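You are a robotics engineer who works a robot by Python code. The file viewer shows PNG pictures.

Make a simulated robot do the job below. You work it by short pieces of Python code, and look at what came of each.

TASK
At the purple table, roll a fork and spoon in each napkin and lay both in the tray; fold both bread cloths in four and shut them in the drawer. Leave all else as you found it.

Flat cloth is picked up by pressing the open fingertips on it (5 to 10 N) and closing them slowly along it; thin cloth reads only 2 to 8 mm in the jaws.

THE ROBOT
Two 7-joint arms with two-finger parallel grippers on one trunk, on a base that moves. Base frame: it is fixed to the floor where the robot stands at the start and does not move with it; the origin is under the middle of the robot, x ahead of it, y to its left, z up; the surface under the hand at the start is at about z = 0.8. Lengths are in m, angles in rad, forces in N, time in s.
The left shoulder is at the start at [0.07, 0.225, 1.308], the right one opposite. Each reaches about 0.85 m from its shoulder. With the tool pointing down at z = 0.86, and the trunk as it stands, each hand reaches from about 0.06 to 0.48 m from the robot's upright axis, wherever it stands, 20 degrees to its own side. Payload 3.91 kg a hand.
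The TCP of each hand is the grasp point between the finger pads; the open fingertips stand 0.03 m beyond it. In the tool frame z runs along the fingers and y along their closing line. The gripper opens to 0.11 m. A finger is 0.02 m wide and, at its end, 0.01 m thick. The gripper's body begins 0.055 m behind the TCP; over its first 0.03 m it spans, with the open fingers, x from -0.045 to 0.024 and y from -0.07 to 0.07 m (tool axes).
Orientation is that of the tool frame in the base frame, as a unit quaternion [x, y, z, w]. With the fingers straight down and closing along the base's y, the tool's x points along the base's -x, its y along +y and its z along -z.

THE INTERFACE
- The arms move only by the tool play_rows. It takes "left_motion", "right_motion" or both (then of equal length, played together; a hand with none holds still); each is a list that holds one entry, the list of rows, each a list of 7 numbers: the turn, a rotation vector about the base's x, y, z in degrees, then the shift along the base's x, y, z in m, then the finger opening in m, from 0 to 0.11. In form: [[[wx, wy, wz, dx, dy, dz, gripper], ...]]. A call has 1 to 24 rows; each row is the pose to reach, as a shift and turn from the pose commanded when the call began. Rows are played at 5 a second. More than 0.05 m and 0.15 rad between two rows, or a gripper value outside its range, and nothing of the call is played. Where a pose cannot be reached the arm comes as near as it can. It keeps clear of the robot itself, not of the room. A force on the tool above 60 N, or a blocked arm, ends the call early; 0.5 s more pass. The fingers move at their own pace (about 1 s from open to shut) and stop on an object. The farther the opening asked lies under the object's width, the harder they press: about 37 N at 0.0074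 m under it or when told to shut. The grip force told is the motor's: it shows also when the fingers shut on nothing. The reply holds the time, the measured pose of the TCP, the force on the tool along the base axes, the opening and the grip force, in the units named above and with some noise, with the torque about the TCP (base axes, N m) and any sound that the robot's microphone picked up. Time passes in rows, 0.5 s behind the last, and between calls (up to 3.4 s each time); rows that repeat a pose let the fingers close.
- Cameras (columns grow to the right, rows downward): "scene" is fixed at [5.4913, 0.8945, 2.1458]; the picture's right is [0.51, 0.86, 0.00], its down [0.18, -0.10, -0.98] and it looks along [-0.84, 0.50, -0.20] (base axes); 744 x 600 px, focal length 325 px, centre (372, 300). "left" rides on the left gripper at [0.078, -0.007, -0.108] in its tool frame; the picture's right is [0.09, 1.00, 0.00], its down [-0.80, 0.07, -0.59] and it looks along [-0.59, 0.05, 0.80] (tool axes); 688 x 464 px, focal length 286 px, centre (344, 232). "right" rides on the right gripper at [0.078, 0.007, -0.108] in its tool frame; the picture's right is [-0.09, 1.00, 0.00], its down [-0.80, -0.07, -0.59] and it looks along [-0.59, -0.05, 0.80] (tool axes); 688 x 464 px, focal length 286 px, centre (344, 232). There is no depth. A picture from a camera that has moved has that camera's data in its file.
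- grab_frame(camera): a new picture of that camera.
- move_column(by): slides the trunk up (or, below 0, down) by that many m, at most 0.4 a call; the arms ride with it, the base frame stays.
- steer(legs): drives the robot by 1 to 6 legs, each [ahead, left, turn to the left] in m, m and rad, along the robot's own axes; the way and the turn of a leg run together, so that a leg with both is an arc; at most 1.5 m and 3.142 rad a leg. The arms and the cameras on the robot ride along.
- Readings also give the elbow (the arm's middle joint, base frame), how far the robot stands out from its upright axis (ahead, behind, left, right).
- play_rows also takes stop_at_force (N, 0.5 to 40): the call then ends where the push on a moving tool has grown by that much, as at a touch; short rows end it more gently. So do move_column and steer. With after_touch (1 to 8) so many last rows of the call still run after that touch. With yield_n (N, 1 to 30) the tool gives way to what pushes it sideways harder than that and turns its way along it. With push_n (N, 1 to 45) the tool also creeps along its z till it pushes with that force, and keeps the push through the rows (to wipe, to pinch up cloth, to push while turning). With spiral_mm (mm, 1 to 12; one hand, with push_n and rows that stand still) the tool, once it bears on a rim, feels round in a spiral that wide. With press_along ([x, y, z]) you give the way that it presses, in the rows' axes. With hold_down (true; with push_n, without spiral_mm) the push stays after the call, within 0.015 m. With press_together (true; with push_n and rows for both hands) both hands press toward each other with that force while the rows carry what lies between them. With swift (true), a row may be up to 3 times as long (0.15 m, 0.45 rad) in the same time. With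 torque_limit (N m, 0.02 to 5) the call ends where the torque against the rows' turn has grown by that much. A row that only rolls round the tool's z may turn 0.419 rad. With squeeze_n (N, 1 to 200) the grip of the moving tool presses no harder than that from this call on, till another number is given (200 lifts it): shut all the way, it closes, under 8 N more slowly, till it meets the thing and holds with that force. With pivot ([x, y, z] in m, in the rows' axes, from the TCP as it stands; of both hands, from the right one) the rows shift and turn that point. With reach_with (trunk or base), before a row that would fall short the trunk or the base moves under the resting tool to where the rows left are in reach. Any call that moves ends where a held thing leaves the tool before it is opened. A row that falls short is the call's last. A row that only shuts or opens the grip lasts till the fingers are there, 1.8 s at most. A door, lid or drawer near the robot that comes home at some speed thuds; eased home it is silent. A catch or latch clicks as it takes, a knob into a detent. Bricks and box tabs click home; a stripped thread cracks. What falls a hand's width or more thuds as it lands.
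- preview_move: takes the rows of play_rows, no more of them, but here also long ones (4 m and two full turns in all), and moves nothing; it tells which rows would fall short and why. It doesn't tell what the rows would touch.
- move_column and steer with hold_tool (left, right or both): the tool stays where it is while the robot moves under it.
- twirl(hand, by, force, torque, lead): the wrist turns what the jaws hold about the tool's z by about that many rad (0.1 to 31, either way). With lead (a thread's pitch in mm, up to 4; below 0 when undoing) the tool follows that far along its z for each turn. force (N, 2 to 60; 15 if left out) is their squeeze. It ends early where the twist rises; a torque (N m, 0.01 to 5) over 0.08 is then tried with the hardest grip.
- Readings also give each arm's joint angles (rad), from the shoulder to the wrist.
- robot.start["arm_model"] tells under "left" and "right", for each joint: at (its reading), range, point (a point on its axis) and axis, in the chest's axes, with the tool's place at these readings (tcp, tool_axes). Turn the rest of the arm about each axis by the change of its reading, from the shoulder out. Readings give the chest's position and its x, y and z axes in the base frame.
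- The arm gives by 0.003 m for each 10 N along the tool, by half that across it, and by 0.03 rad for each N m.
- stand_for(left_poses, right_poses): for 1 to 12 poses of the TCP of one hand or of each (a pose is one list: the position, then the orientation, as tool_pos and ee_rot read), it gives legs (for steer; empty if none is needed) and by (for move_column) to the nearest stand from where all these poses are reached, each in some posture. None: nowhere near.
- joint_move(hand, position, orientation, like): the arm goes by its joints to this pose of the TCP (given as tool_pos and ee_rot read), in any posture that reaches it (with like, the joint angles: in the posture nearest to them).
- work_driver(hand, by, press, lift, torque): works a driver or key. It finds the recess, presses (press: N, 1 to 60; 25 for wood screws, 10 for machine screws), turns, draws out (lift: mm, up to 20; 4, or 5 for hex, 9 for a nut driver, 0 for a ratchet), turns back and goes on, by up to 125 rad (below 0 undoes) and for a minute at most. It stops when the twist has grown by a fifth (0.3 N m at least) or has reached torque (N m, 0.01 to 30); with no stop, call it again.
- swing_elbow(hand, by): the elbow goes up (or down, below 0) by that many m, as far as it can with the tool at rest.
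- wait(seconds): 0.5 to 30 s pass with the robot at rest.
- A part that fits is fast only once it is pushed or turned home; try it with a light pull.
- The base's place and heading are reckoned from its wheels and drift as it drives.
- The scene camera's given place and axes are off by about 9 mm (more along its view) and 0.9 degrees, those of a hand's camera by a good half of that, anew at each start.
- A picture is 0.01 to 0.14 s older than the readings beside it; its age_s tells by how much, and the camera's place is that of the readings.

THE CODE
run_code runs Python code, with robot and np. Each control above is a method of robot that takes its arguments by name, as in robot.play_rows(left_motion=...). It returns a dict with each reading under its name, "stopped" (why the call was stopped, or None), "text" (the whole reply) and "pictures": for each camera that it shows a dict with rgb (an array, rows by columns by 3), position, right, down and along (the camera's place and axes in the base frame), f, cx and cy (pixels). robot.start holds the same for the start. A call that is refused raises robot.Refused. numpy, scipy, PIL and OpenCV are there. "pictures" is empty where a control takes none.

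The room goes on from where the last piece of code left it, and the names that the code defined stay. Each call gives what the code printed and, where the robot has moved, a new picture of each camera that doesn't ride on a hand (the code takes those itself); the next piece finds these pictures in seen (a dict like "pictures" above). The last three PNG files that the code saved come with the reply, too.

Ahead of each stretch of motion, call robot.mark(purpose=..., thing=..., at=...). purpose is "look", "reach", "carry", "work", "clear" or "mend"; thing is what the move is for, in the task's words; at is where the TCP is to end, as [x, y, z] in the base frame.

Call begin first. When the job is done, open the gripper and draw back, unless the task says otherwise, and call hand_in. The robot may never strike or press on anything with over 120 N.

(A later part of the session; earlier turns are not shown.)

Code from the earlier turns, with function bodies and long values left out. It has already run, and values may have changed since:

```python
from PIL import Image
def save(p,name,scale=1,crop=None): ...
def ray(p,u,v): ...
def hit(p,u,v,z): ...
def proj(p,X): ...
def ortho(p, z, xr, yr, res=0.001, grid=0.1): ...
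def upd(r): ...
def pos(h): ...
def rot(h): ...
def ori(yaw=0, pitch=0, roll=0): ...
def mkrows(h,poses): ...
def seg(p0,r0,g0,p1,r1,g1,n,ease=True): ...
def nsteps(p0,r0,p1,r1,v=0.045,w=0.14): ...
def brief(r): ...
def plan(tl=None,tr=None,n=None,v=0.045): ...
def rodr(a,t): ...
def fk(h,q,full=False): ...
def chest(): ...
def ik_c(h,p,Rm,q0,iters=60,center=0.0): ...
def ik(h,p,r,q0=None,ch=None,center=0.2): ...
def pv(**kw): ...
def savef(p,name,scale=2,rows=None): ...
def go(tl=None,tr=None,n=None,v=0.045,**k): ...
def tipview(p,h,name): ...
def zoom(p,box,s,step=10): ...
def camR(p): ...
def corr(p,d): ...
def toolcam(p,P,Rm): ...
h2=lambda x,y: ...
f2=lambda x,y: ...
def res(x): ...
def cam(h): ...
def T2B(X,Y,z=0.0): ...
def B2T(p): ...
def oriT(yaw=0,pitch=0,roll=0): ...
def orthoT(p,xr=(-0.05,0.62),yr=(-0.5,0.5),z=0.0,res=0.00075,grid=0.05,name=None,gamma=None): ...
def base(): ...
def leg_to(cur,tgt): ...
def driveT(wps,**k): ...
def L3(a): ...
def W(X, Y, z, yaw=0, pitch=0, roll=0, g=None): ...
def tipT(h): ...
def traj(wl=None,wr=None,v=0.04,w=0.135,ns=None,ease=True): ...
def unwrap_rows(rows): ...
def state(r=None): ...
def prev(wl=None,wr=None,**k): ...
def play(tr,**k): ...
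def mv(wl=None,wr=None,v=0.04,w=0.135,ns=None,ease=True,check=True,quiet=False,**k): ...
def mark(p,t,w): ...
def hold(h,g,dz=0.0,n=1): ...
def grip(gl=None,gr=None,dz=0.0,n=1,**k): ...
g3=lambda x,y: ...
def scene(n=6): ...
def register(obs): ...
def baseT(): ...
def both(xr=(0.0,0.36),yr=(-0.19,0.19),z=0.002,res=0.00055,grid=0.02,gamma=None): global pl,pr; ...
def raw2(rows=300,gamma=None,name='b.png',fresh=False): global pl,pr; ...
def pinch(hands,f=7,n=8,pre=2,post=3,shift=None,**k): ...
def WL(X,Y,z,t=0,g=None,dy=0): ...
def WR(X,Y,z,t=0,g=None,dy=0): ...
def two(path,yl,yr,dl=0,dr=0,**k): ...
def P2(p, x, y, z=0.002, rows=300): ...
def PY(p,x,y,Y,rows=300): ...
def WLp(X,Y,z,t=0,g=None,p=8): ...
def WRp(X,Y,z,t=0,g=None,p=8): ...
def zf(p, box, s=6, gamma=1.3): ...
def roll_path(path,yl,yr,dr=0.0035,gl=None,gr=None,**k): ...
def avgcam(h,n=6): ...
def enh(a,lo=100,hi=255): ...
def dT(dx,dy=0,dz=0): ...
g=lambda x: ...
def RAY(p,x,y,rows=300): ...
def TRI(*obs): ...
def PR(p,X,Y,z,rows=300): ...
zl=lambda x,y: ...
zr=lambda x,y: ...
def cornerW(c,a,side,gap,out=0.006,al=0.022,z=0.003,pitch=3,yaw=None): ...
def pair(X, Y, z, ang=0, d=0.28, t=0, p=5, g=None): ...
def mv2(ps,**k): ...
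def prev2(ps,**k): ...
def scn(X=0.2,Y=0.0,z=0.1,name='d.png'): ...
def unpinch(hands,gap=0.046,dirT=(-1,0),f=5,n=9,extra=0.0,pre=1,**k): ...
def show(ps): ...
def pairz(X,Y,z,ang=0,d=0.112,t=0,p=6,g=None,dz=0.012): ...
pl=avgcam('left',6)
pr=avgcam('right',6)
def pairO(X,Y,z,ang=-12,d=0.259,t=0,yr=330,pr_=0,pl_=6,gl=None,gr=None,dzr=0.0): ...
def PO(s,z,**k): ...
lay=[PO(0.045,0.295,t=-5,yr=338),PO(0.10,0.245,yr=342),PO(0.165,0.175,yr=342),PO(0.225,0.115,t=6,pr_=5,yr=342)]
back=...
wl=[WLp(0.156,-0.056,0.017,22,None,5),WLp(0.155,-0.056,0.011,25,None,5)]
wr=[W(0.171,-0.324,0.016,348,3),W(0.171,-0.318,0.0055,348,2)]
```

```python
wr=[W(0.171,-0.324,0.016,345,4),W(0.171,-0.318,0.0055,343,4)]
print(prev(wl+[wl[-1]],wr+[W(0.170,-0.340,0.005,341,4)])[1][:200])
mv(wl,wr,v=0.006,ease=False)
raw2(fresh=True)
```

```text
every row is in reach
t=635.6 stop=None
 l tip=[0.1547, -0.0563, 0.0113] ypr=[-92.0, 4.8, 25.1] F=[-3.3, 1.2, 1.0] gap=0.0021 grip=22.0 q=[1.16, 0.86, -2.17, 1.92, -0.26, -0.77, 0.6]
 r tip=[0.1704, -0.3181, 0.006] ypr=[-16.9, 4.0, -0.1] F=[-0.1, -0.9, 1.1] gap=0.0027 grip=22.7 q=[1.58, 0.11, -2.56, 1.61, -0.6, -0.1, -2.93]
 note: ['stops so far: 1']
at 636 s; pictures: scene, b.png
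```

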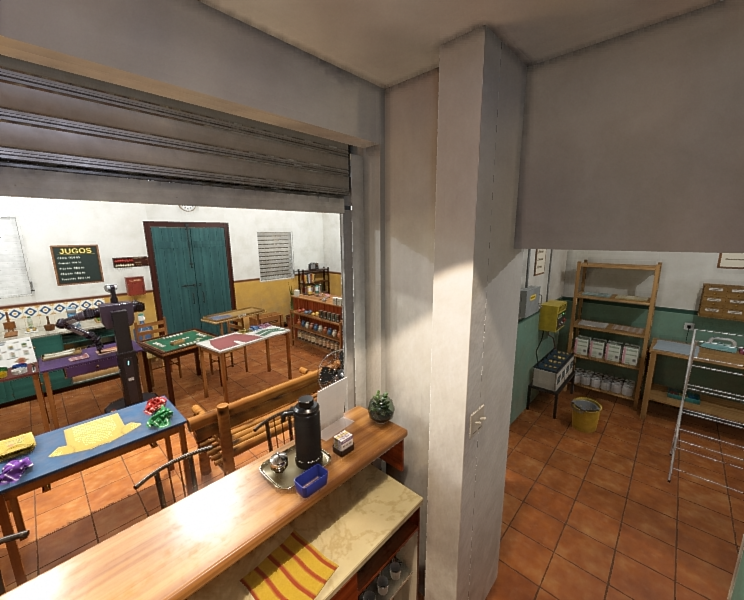

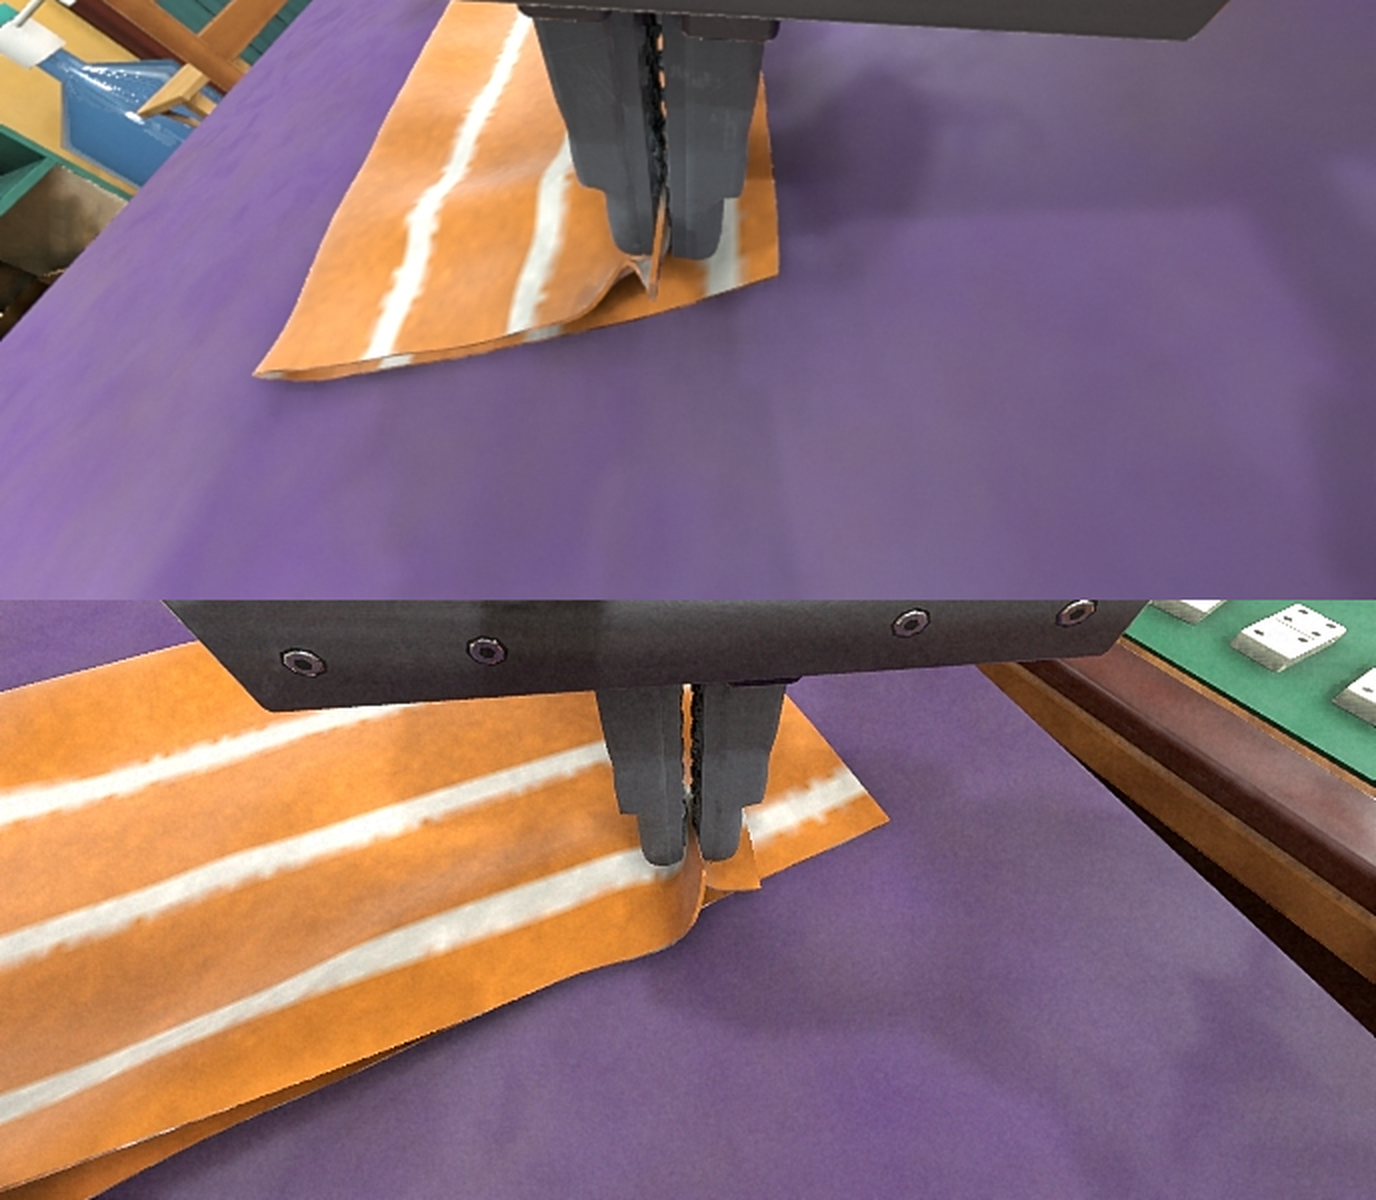

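```python
wr=[W(0.171,-0.319,0.005,343,4,1,0.006),W(0.176,-0.340,0.0066,341,4,5,0.045),W(0.176,-0.341,0.0066,341,4,5,0.045)]
mv(None,wr,ns=[2,8,1],ease=False)
raw2(fresh=True,name='a.png')
wl=[WLp(0.143,-0.056,0.012,20,0.03,5),WLp(0.125,-0.056,0.013,12,0.03,5)]
mark('clear','orange bread cloth',wl[-1])
mv(wl,None,ns=[4,3],ease=False)
raw2(fresh=True)
```

```text
t=638.3 stop=None
 l tip=[0.155, -0.0565, 0.0113] ypr=[-92.0, 4.8, 25.1] F=[-2.9, 1.0, 0.4] gap=0.0021 grip=22.7 q=[1.16, 0.86, -2.17, 1.92, -0.27, -0.77, 0.6]
 r tip=[0.1754, -0.3401, 0.007] ypr=[-19.4, 4.1, 4.6] F=[-0.4, -0.6, -0.8] gap=0.0446 grip=0.1 q=[1.59, 0.25, -2.57, 1.67, -0.51, -0.16, -3.0]
 note: ['stops so far: 1']
t=640.0 stop=None
 l tip=[0.1244, -0.0561, 0.0125] ypr=[-91.4, 5.1, 12.0] F=[0.0, 0.9, 1.1] gap=0.0300 grip=0.0 q=[1.18, 0.85, -2.06, 1.91, -0.64, -0.59, 0.81]
 r tip=[0.1754, -0.3398, 0.0071] ypr=[-19.3, 4.1, 4.6] F=[-0.4, -0.7, -0.8] gap=0.0446 grip=0.0 q=[1.59, 0.24, -2.57, 1.67, -0.51, -0.16, -3.0]
 note: ['stops so far: 1']
at 640 s; pictures: scene, a.png, b.png
```

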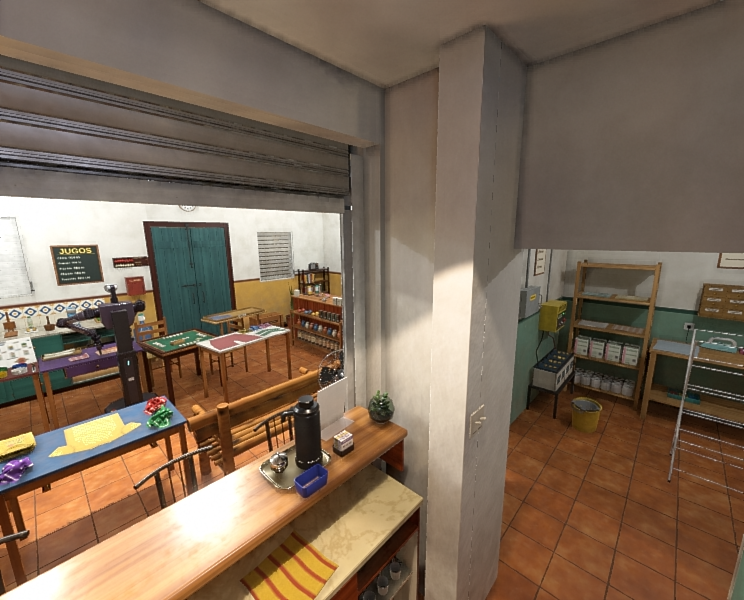

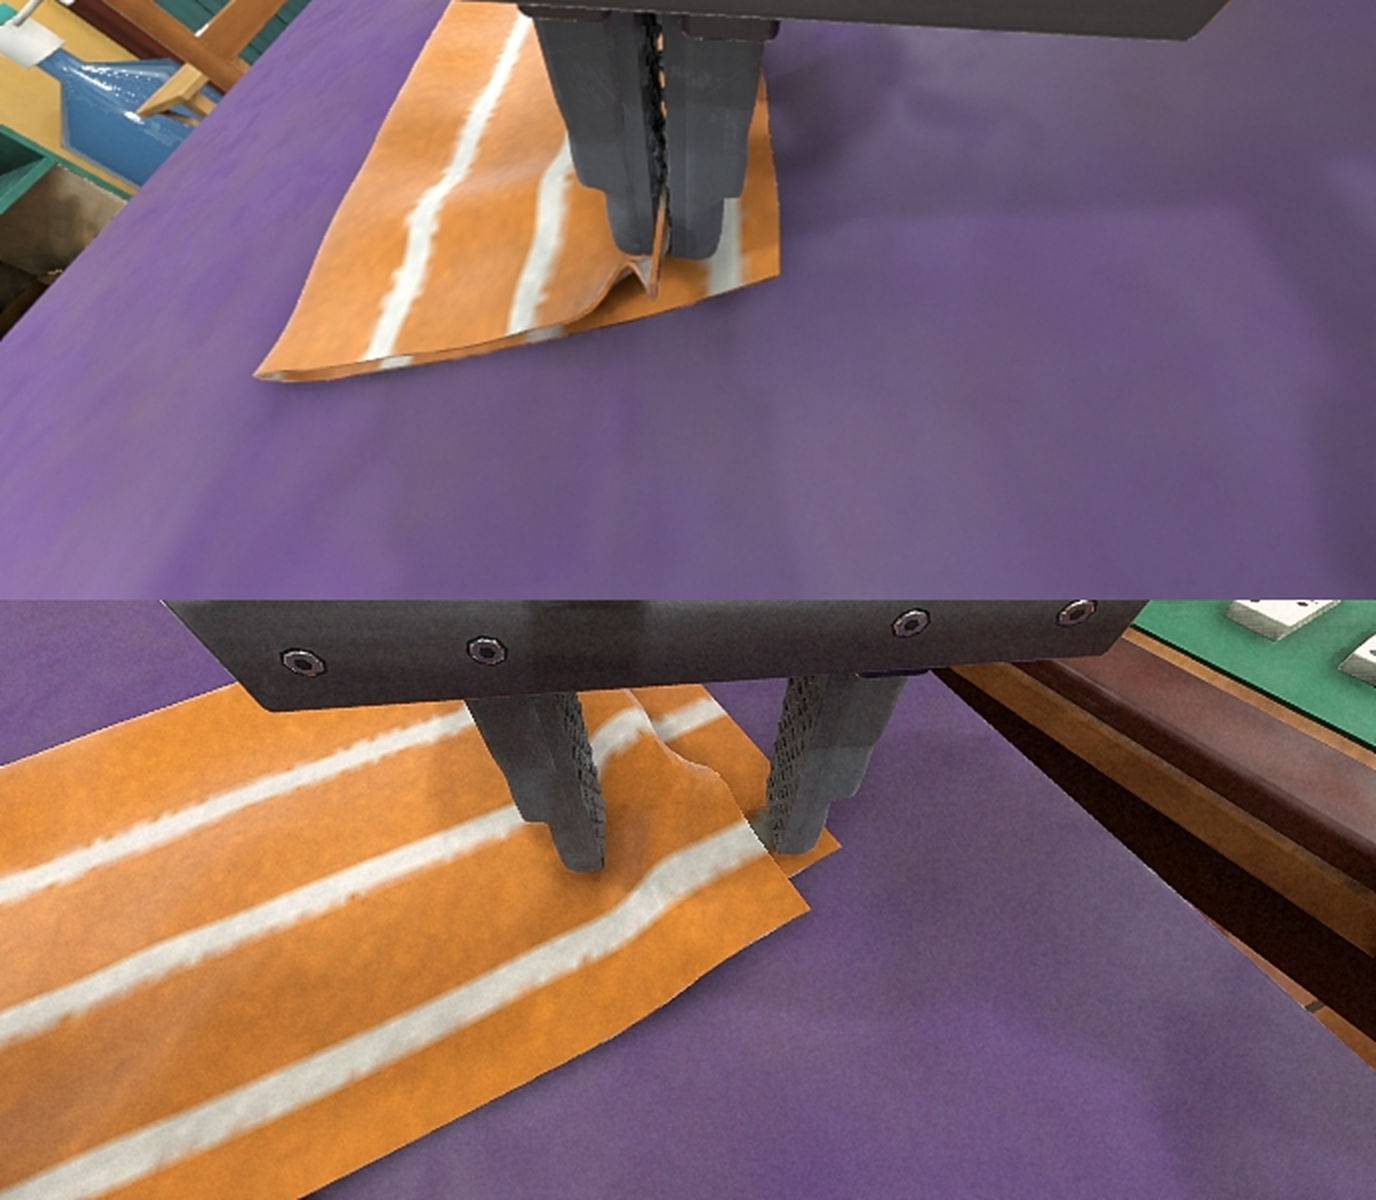

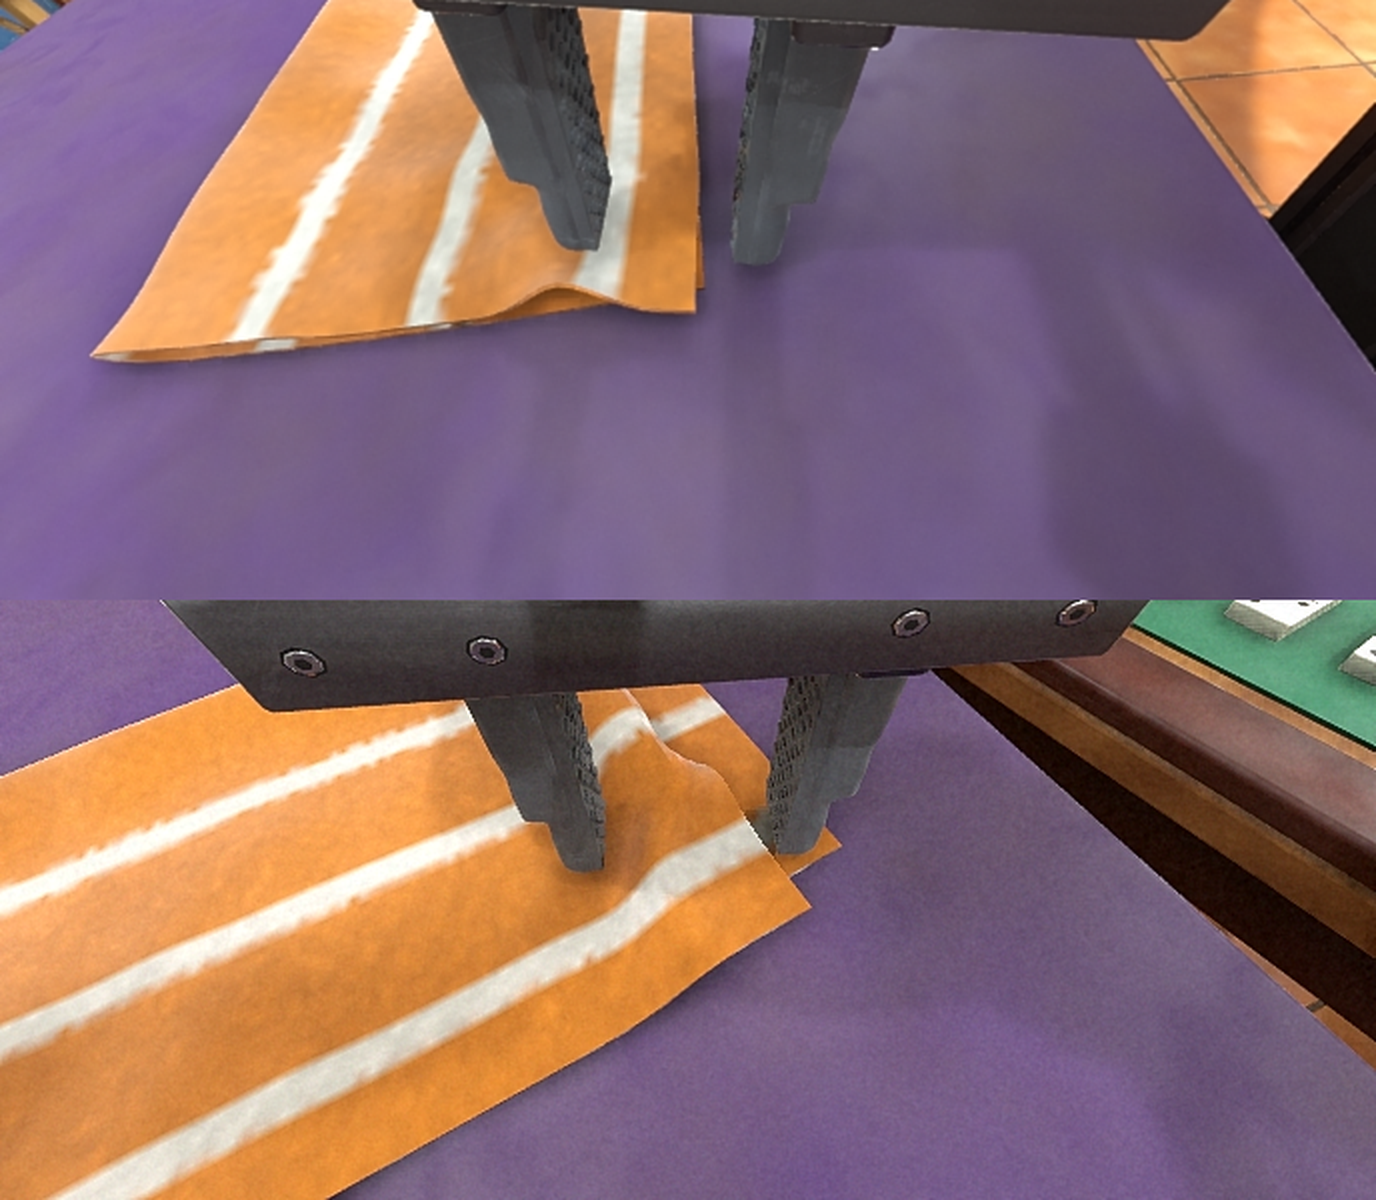

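```python
wl0=[WLp(0.124,-0.056,0.05,8,0.046,5),W(0.14,-0.11,0.07,-62,5,0),W(0.155,-0.17,0.06,-32,5,0)]
wr0=[W(0.176,-0.34,0.05,335,4,2,0.046),W(0.23,-0.31,0.07,275,5),W(0.285,-0.25,0.06,215,6)]
for yl in (2,-4,-8,-12,-16):
    print(yl,prev(wl0+[W(0.165,-0.208,0.02,yl,4),W(0.165,-0.208,0.003,yl,4)],wr0+[W(0.283,-0.203,0.02,182,6),W(0.283,-0.203,0.003,182,6)])[1][:200])
```

```text
2 right hand would fall short: row 22, 23 (row 22: the arm would meet the robot's body; short by 0.012 m and 0.105 rad; another posture of the arm reaches the last pose; with reach_with the robot looks 
-4 right hand would fall short: row 22, 23 (row 22: the arm would meet the robot's body; short by 0.011 m and 0.105 rad; another posture of the arm reaches the last pose; with reach_with the robot looks 
-8 right hand would fall short: row 22, 23 (row 22: the arm would meet the robot's body; short by 0.011 m and 0.105 rad; another posture of the arm reaches the last pose; with reach_with the robot looks 
-12 right hand would fall short: row 22, 23 (row 22: the arm would meet the robot's body; short by 0.011 m and 0.105 rad; another posture of the arm reaches the last pose; with reach_with the robot looks 
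-16 right hand would fall short: row 22, 23 (row 22: the arm would meet the robot's body; short by 0.011 m and 0.105 rad; another posture of the arm reaches the last pose; with reach_with the robot looks
at 640 s; pictures: scene
```

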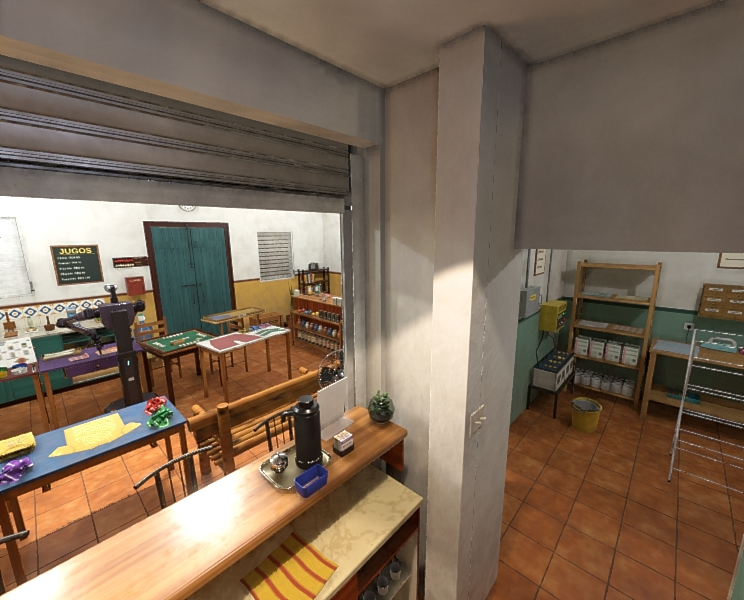

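```python
for dz in (0.05,0.08,0.12):
  wl0=[WLp(0.124,-0.056,0.05,8,0.046,5),W(0.14,-0.11,0.05+dz*0.7,-62,5,0),W(0.155,-0.17,0.04+dz,-32,5,0)]
  wr0=[W(0.176,-0.34,0.05,335,4,2,0.046),W(0.23,-0.31,0.05+dz*0.7,275,5),W(0.285,-0.25,0.04+dz,215,6)]
  for yl in (2,-6):
    print(dz,yl,prev(wl0+[W(0.165,-0.208,0.03+dz,yl,4),W(0.165,-0.208,0.003+dz,yl,4)],wr0+[W(0.283,-0.203,0.03+dz,182,6),W(0.283,-0.203,0.003+dz,182,6)])[1][:200])
```

```text
0.05 2 every row is in reach
0.05 -6 every row is in reach
0.08 2 every row is in reach
0.08 -6 every row is in reach
0.12 2 every row is in reach
0.12 -6 every row is in reach
at 640 s; pictures: scene
```

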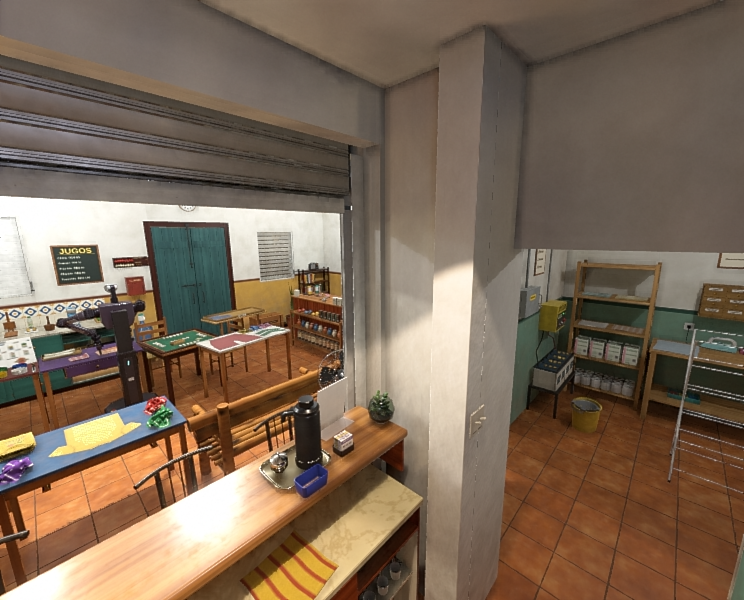

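```python
dz=0.08
wl0=[WLp(0.124,-0.056,0.05,8,0.046,5),W(0.14,-0.11,0.05+dz*0.7,-62,5,0),W(0.155,-0.17,0.04+dz,-32,5,0),W(0.163,-0.208,0.04+dz,0,4,0,0.036)]
wr0=[W(0.176,-0.34,0.05,335,4,2,0.046),W(0.23,-0.31,0.05+dz*0.7,275,5),W(0.285,-0.25,0.04+dz,215,6),W(0.285,-0.203,0.04+dz,182,6)]
mark('reach','orange bread cloth',W(0.285,-0.203,0.04,182,6))
mv(wl0,wr0,v=0.035)
upd(robot.move_column(by=-0.08)); state()
both(xr=(0.08,0.38),yr=(-0.41,0.0),res=0.0006,z=0.003)
raw2()
```

```text
t=645.8 stop=None
 l tip=[0.1637, -0.2081, 0.1205] ypr=[0.2, 4.0, 0.1] F=[-2.1, 0.3, 0.9] gap=0.0361 grip=0.1 q=[1.33, 0.29, -1.75, 1.7, -1.34, -0.33, 2.97]
 r tip=[0.2849, -0.2044, 0.1187] ypr=[-177.9, 6.2, 0.4] F=[-1.2, -0.5, -0.7] gap=0.0446 grip=0.0 q=[1.43, -0.11, -1.92, 0.81, -1.3, 0.2, -0.65]
 note: ['stops so far: 1']
t=647.3 stop=None
 l tip=[0.1637, -0.2078, 0.0411] ypr=[0.2, 4.0, 0.1] F=[-1.5, 2.2, 2.3] gap=0.0361 grip=0.1 q=[1.33, 0.29, -1.75, 1.7, -1.34, -0.33, 2.97]
 r tip=[0.2846, -0.2044, 0.0402] ypr=[-177.9, 6.2, 0.4] F=[-0.9, -1.3, -0.6] gap=0.0446 grip=0.1 q=[1.44, -0.11, -1.92, 0.82, -1.3, 0.21, -0.65]
 note: ['stops so far: 1']
at 647 s; pictures: scene, a.png, b.png
```

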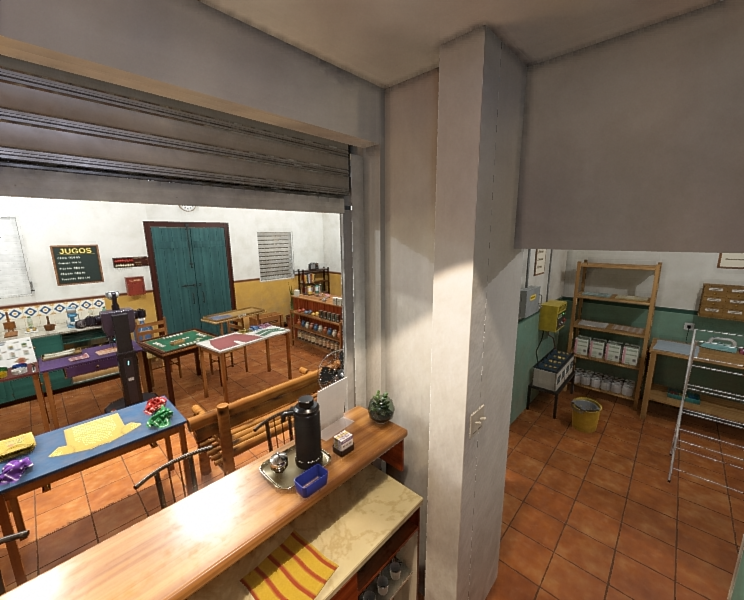

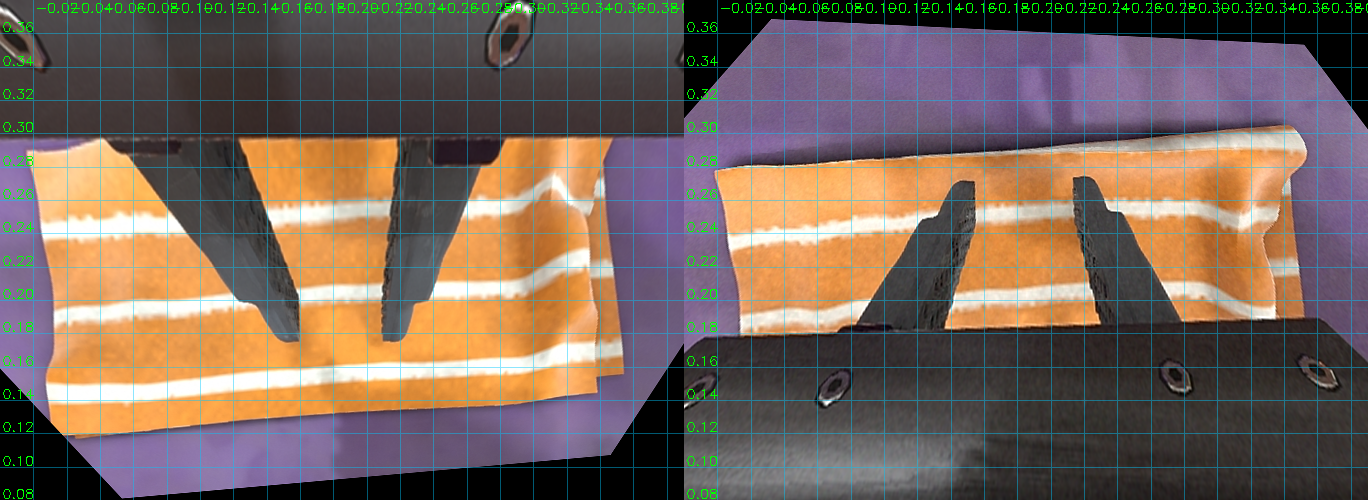

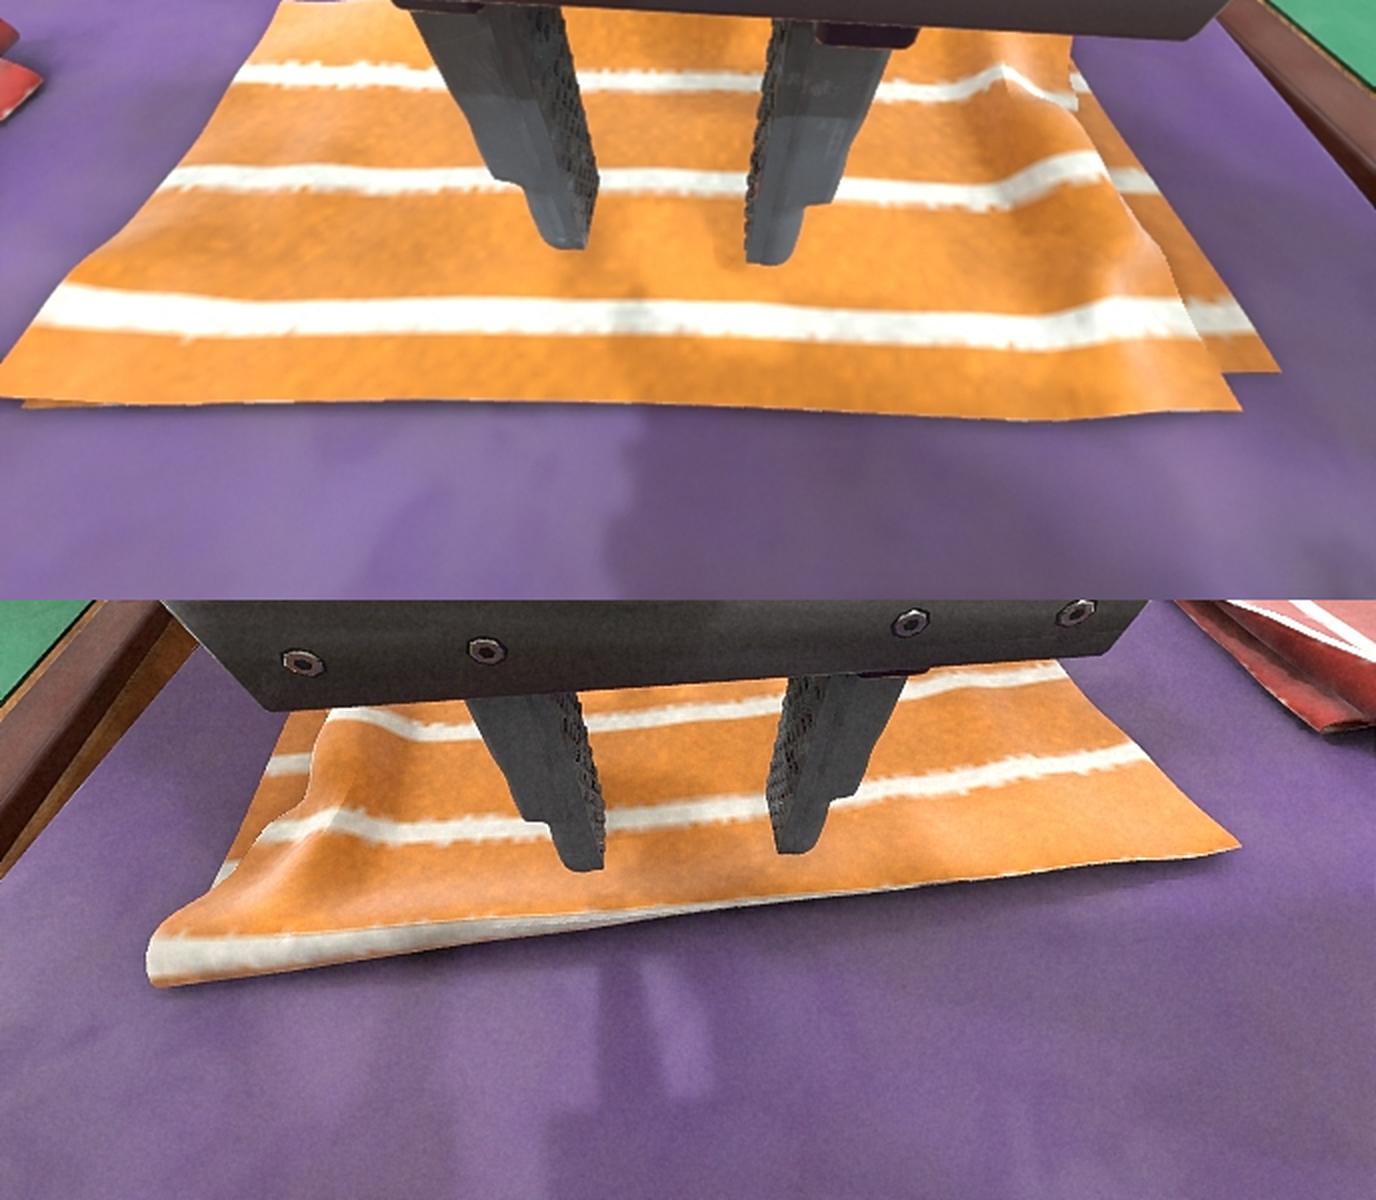

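```python
wl=[W(0.160,-0.2035,0.028,2,4,0,0.034)]
wr=[W(0.274,-0.1955,0.005,184,7,0,0.046)]
mark('reach','orange bread cloth',wr[-1])
mv(wl,wr,v=0.012)
pinch(['right'],f=8,n=9,pre=1)
mv([W(0.160,-0.2035,0.022,2,4,0,0.034)],[W(0.274,-0.1955,0.024,184,7,0,0.0)],v=0.008,ease=False)
raw2(fresh=True)
```

```text
t=649.0 stop=None
 l tip=[0.1598, -0.2031, 0.0272] ypr=[1.7, 3.8, -0.1] F=[-2.4, 1.4, 0.4] gap=0.0331 grip=0.1 q=[1.33, 0.3, -1.8, 1.7, -1.29, -0.33, 2.98]
 r tip=[0.2749, -0.1963, 0.0054] ypr=[-175.9, 6.8, 0.2] F=[-0.6, -1.6, 3.7] gap=0.0446 grip=0.2 q=[1.31, -0.16, -1.83, 0.67, -1.32, 0.09, -0.78]
 note: ['stops so far: 1']
t=652.5 stop=None
 l tip=[0.1598, -0.2033, 0.0273] ypr=[1.7, 3.8, -0.1] F=[-1.7, 2.0, 0.2] gap=0.0331 grip=0.1 q=[1.33, 0.3, -1.8, 1.7, -1.29, -0.33, 2.98]
 r tip=[0.2743, -0.195, 0.0031] ypr=[-175.9, 6.8, 0.3] F=[0.4, -1.0, 8.9] gap=0.0025 grip=22.4 q=[1.31, -0.17, -1.84, 0.65, -1.32, 0.09, -0.78]
 note: ['stops so far: 1']
t=653.5 stop=None
 l tip=[0.1605, -0.204, 0.0215] ypr=[2.1, 4.0, 0.2] F=[-1.5, 1.8, 0.1] gap=0.0331 grip=0.1 q=[1.32, 0.29, -1.81, 1.68, -1.28, -0.35, 2.99]
 r tip=[0.2735, -0.1965, 0.0215] ypr=[-175.9, 6.8, -0.4] F=[-1.2, -1.3, 0.0] gap=0.0023 grip=22.1 q=[1.37, -0.12, -1.86, 0.78, -1.31, 0.13, -0.71]
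 note: ['stops so far: 1']
at 654 s; pictures: scene, b.png
```

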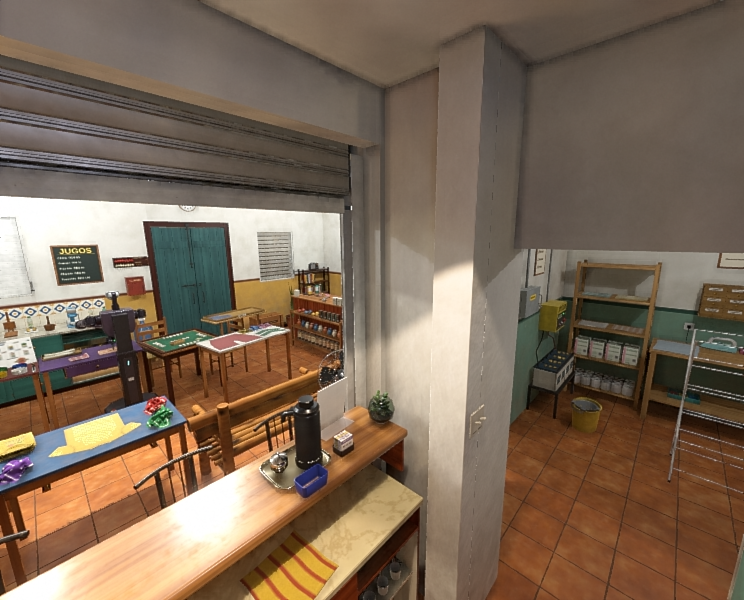

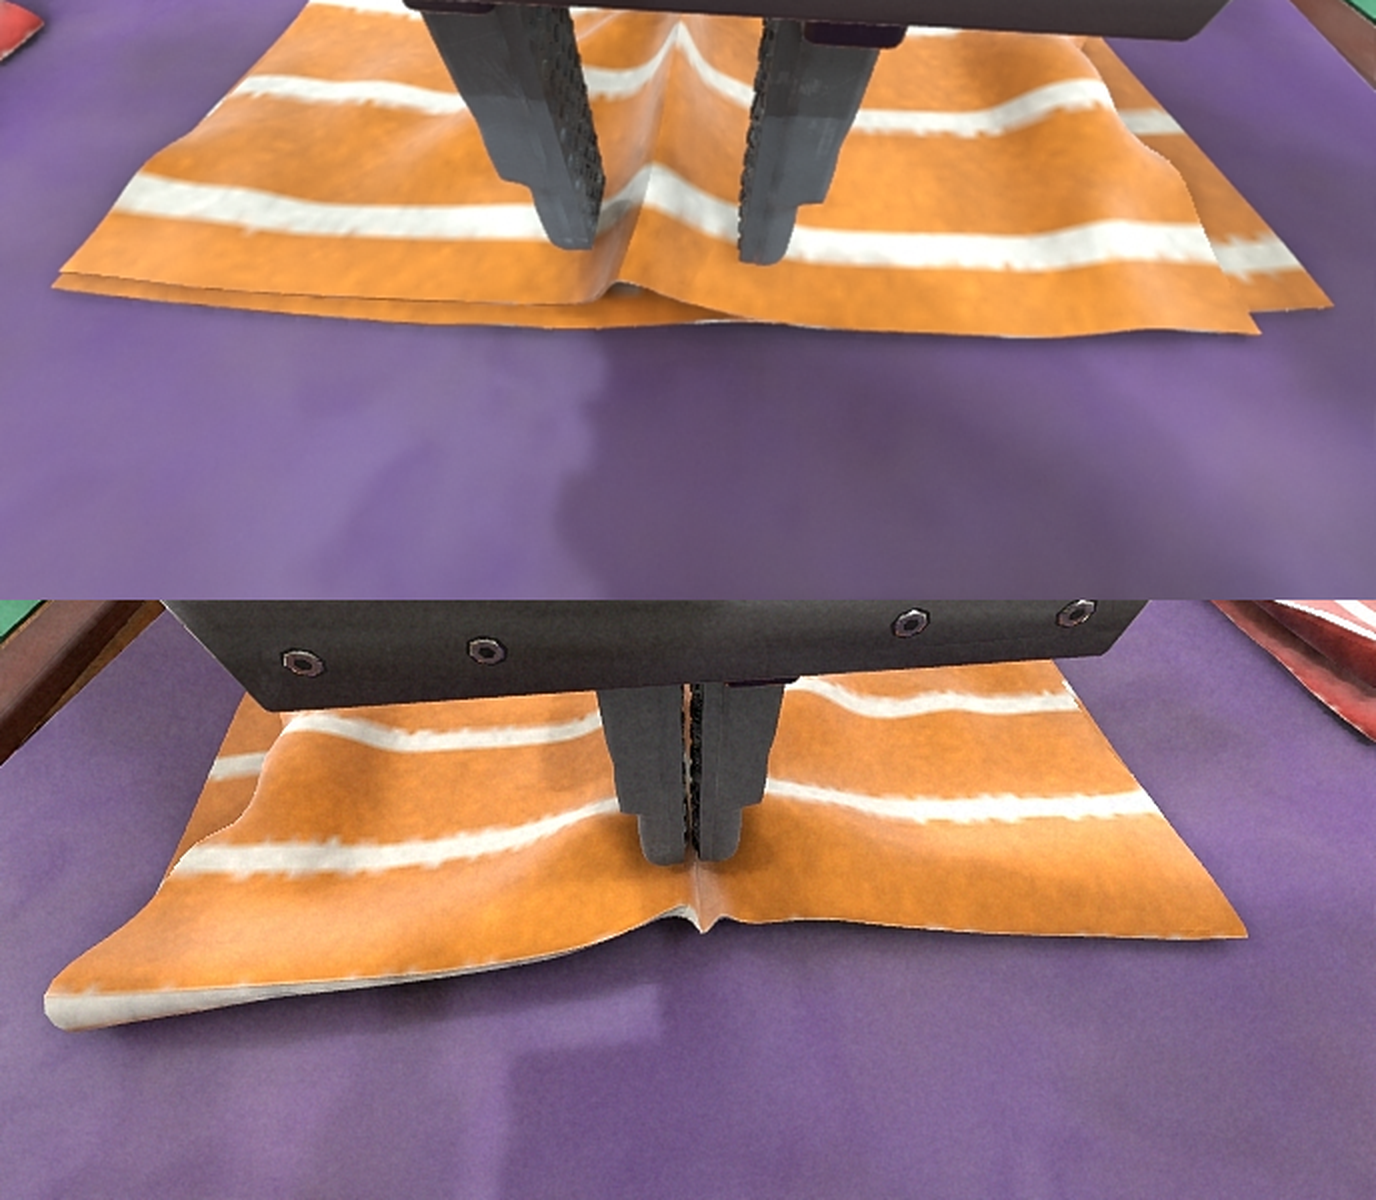

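```python
for xy,z in (((705,932),0.02),((560,950),0.008),((850,920),0.01),((60,1025),0.004),((1246,938),0.006)): print(xy,P2(pr,*xy,z))
for xy,z in (((53,288),0.002),((60,272),0.003),((1333,307),0.002),((1260,333),0.003),((620,326),0.002),((625,283),0.012)): print(xy,P2(pl,*xy,z))
Image.fromarray(zf(avgcam('right',5),(520,180,900,400),6,1.0)).save('c.png')
```

```text
(705, 932) [ 0.302  -0.1931  0.02  ]
(560, 950) [ 0.3007 -0.2306  0.008 ]
(850, 920) [ 0.2949 -0.1542  0.01  ]
(60, 1025) [ 0.3155 -0.3522  0.004 ]
(1246, 938) [ 0.3    -0.0494  0.006 ]
(53, 288) [ 0.1328 -0.0454  0.002 ]
(60, 272) [ 0.1368 -0.0447  0.003 ]
(1333, 307) [ 0.1689 -0.3741  0.002 ]
(1260, 333) [ 0.1588 -0.3509  0.003 ]
(620, 326) [ 0.1412 -0.1941  0.002 ]
(625, 283) [ 0.148  -0.1948  0.012 ]
at 654 s; pictures: c.png
```

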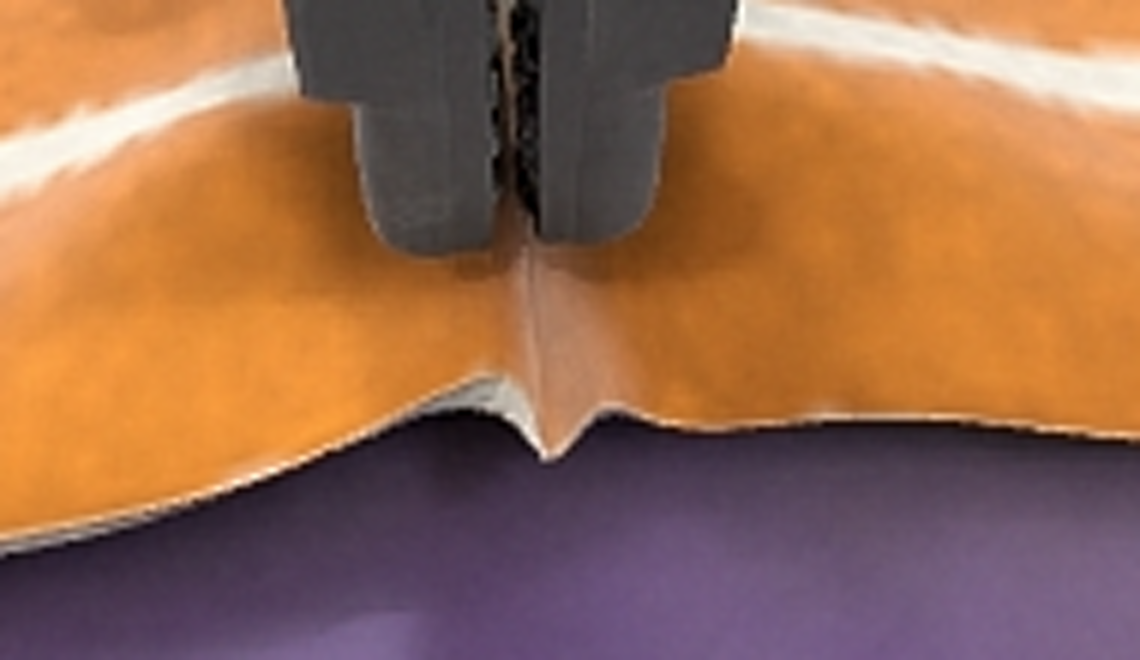

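```python
mark('mend','orange bread cloth',W(0.287,-0.196,0.004,184,7))
mv(None,[W(0.277,-0.196,0.02,184,7,0,0.044),W(0.287,-0.196,0.016,184,6,0,0.044),W(0.287,-0.196,0.006,184,5,0,0.044)],ns=[4,2,2],ease=False)
raw2(fresh=True)
```

```text
t=655.6 stop=None
 l tip=[0.16, -0.2037, 0.0219] ypr=[2.1, 4.0, 0.2] F=[-1.8, 1.4, 0.3] gap=0.0331 grip=0.1 q=[1.32, 0.29, -1.8, 1.68, -1.28, -0.35, 2.99]
 r tip=[0.2878, -0.1958, 0.0057] ypr=[-176.0, 5.3, 0.3] F=[-1.6, -0.1, 0.4] gap=0.0443 grip=0.1 q=[1.34, -0.19, -1.91, 0.64, -1.28, 0.15, -0.76]
 note: ['stops so far: 1']
at 656 s; pictures: scene, b.png
```

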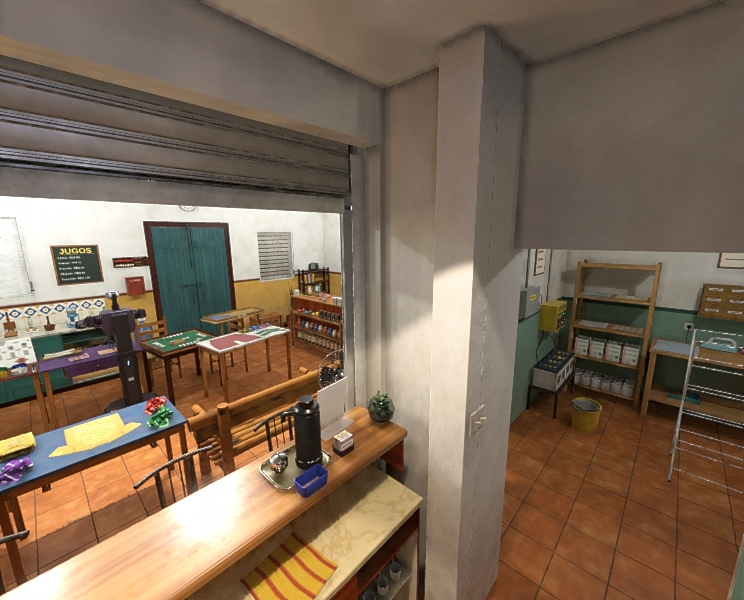

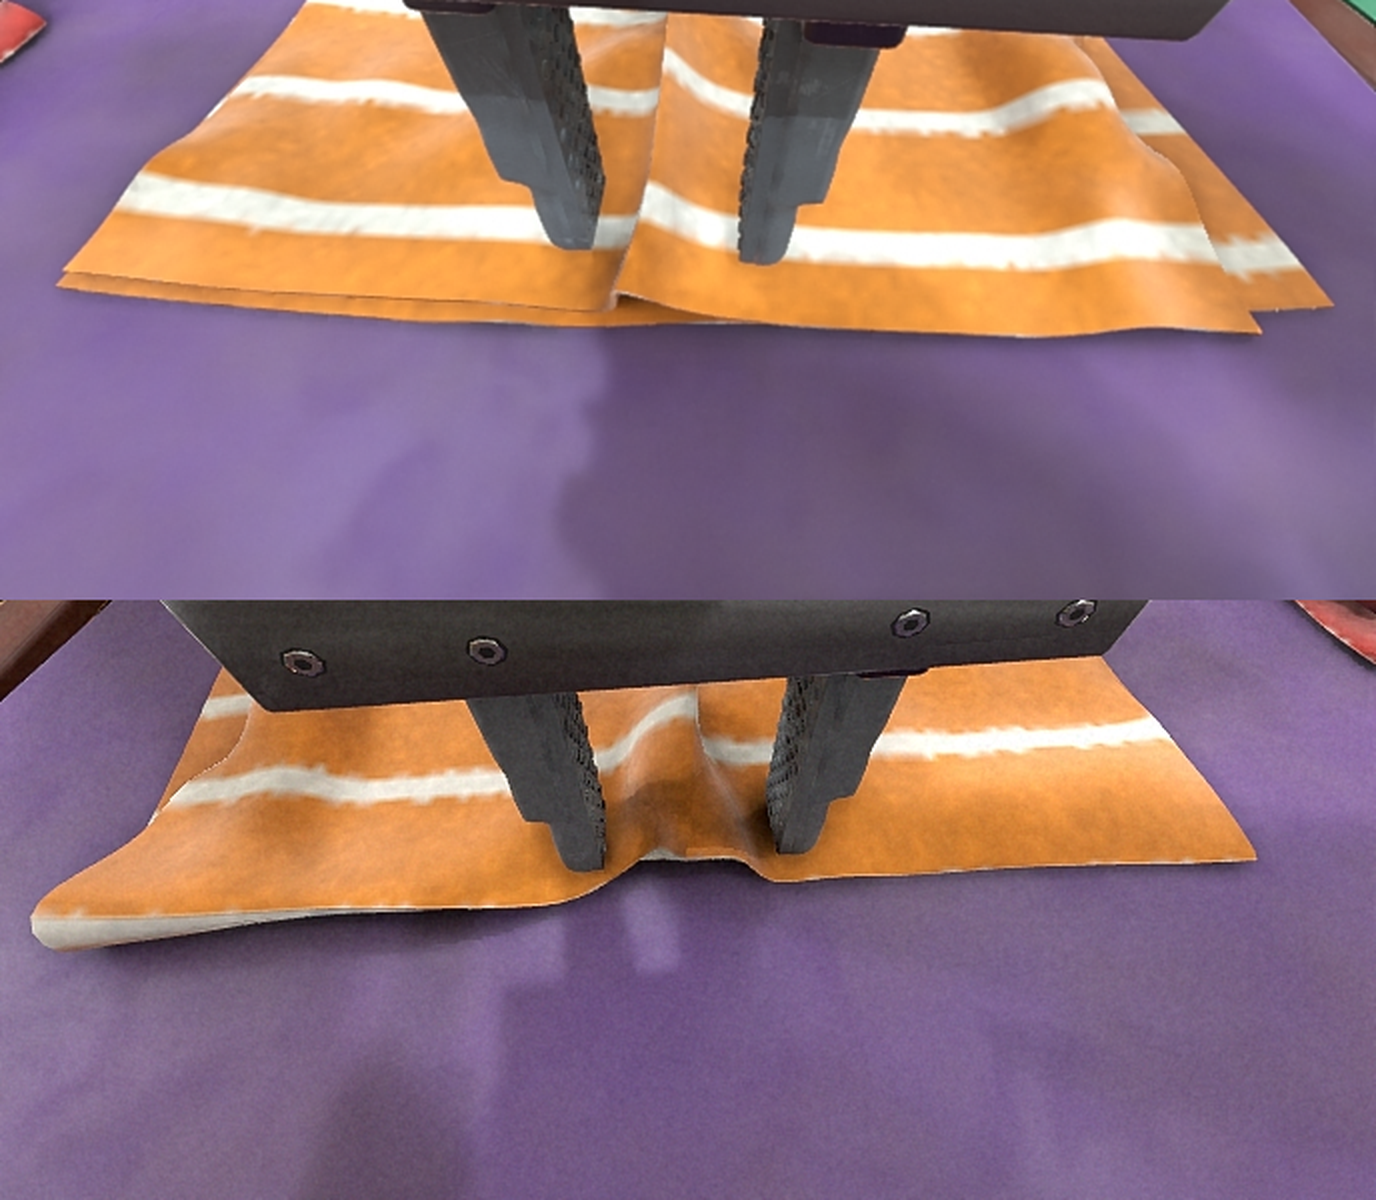

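```python
pinch(['right'],f=4,n=8,pre=1)
mv(None,[W(0.287,-0.196,0.026,184,6,0,0.0)],v=0.008,ease=False)
raw2(fresh=True)
```

```text
t=659.8 stop=None
 l tip=[0.1599, -0.2037, 0.0219] ypr=[2.1, 4.0, 0.2] F=[-2.1, 1.9, 0.6] gap=0.0331 grip=0.1 q=[1.32, 0.29, -1.8, 1.68, -1.28, -0.35, 2.99]
 r tip=[0.2875, -0.1954, 0.0036] ypr=[-175.9, 5.1, 0.2] F=[-0.5, -0.1, 4.3] gap=0.0032 grip=23.2 q=[1.34, -0.19, -1.91, 0.64, -1.27, 0.15, -0.76]
 note: ['stops so far: 1']
t=660.9 stop=None
 l tip=[0.1602, -0.2034, 0.0219] ypr=[2.1, 4.0, 0.2] F=[-2.1, 2.0, 0.7] gap=0.0331 grip=0.0 q=[1.32, 0.29, -1.8, 1.68, -1.28, -0.35, 2.99]
 r tip=[0.2863, -0.1963, 0.0253] ypr=[-176.2, 6.0, -0.0] F=[-1.6, -0.2, -1.1] gap=0.0032 grip=22.7 q=[1.38, -0.16, -1.87, 0.7, -1.32, 0.15, -0.74]
 note: ['stops so far: 1']
at 661 s; pictures: scene, b.png
```

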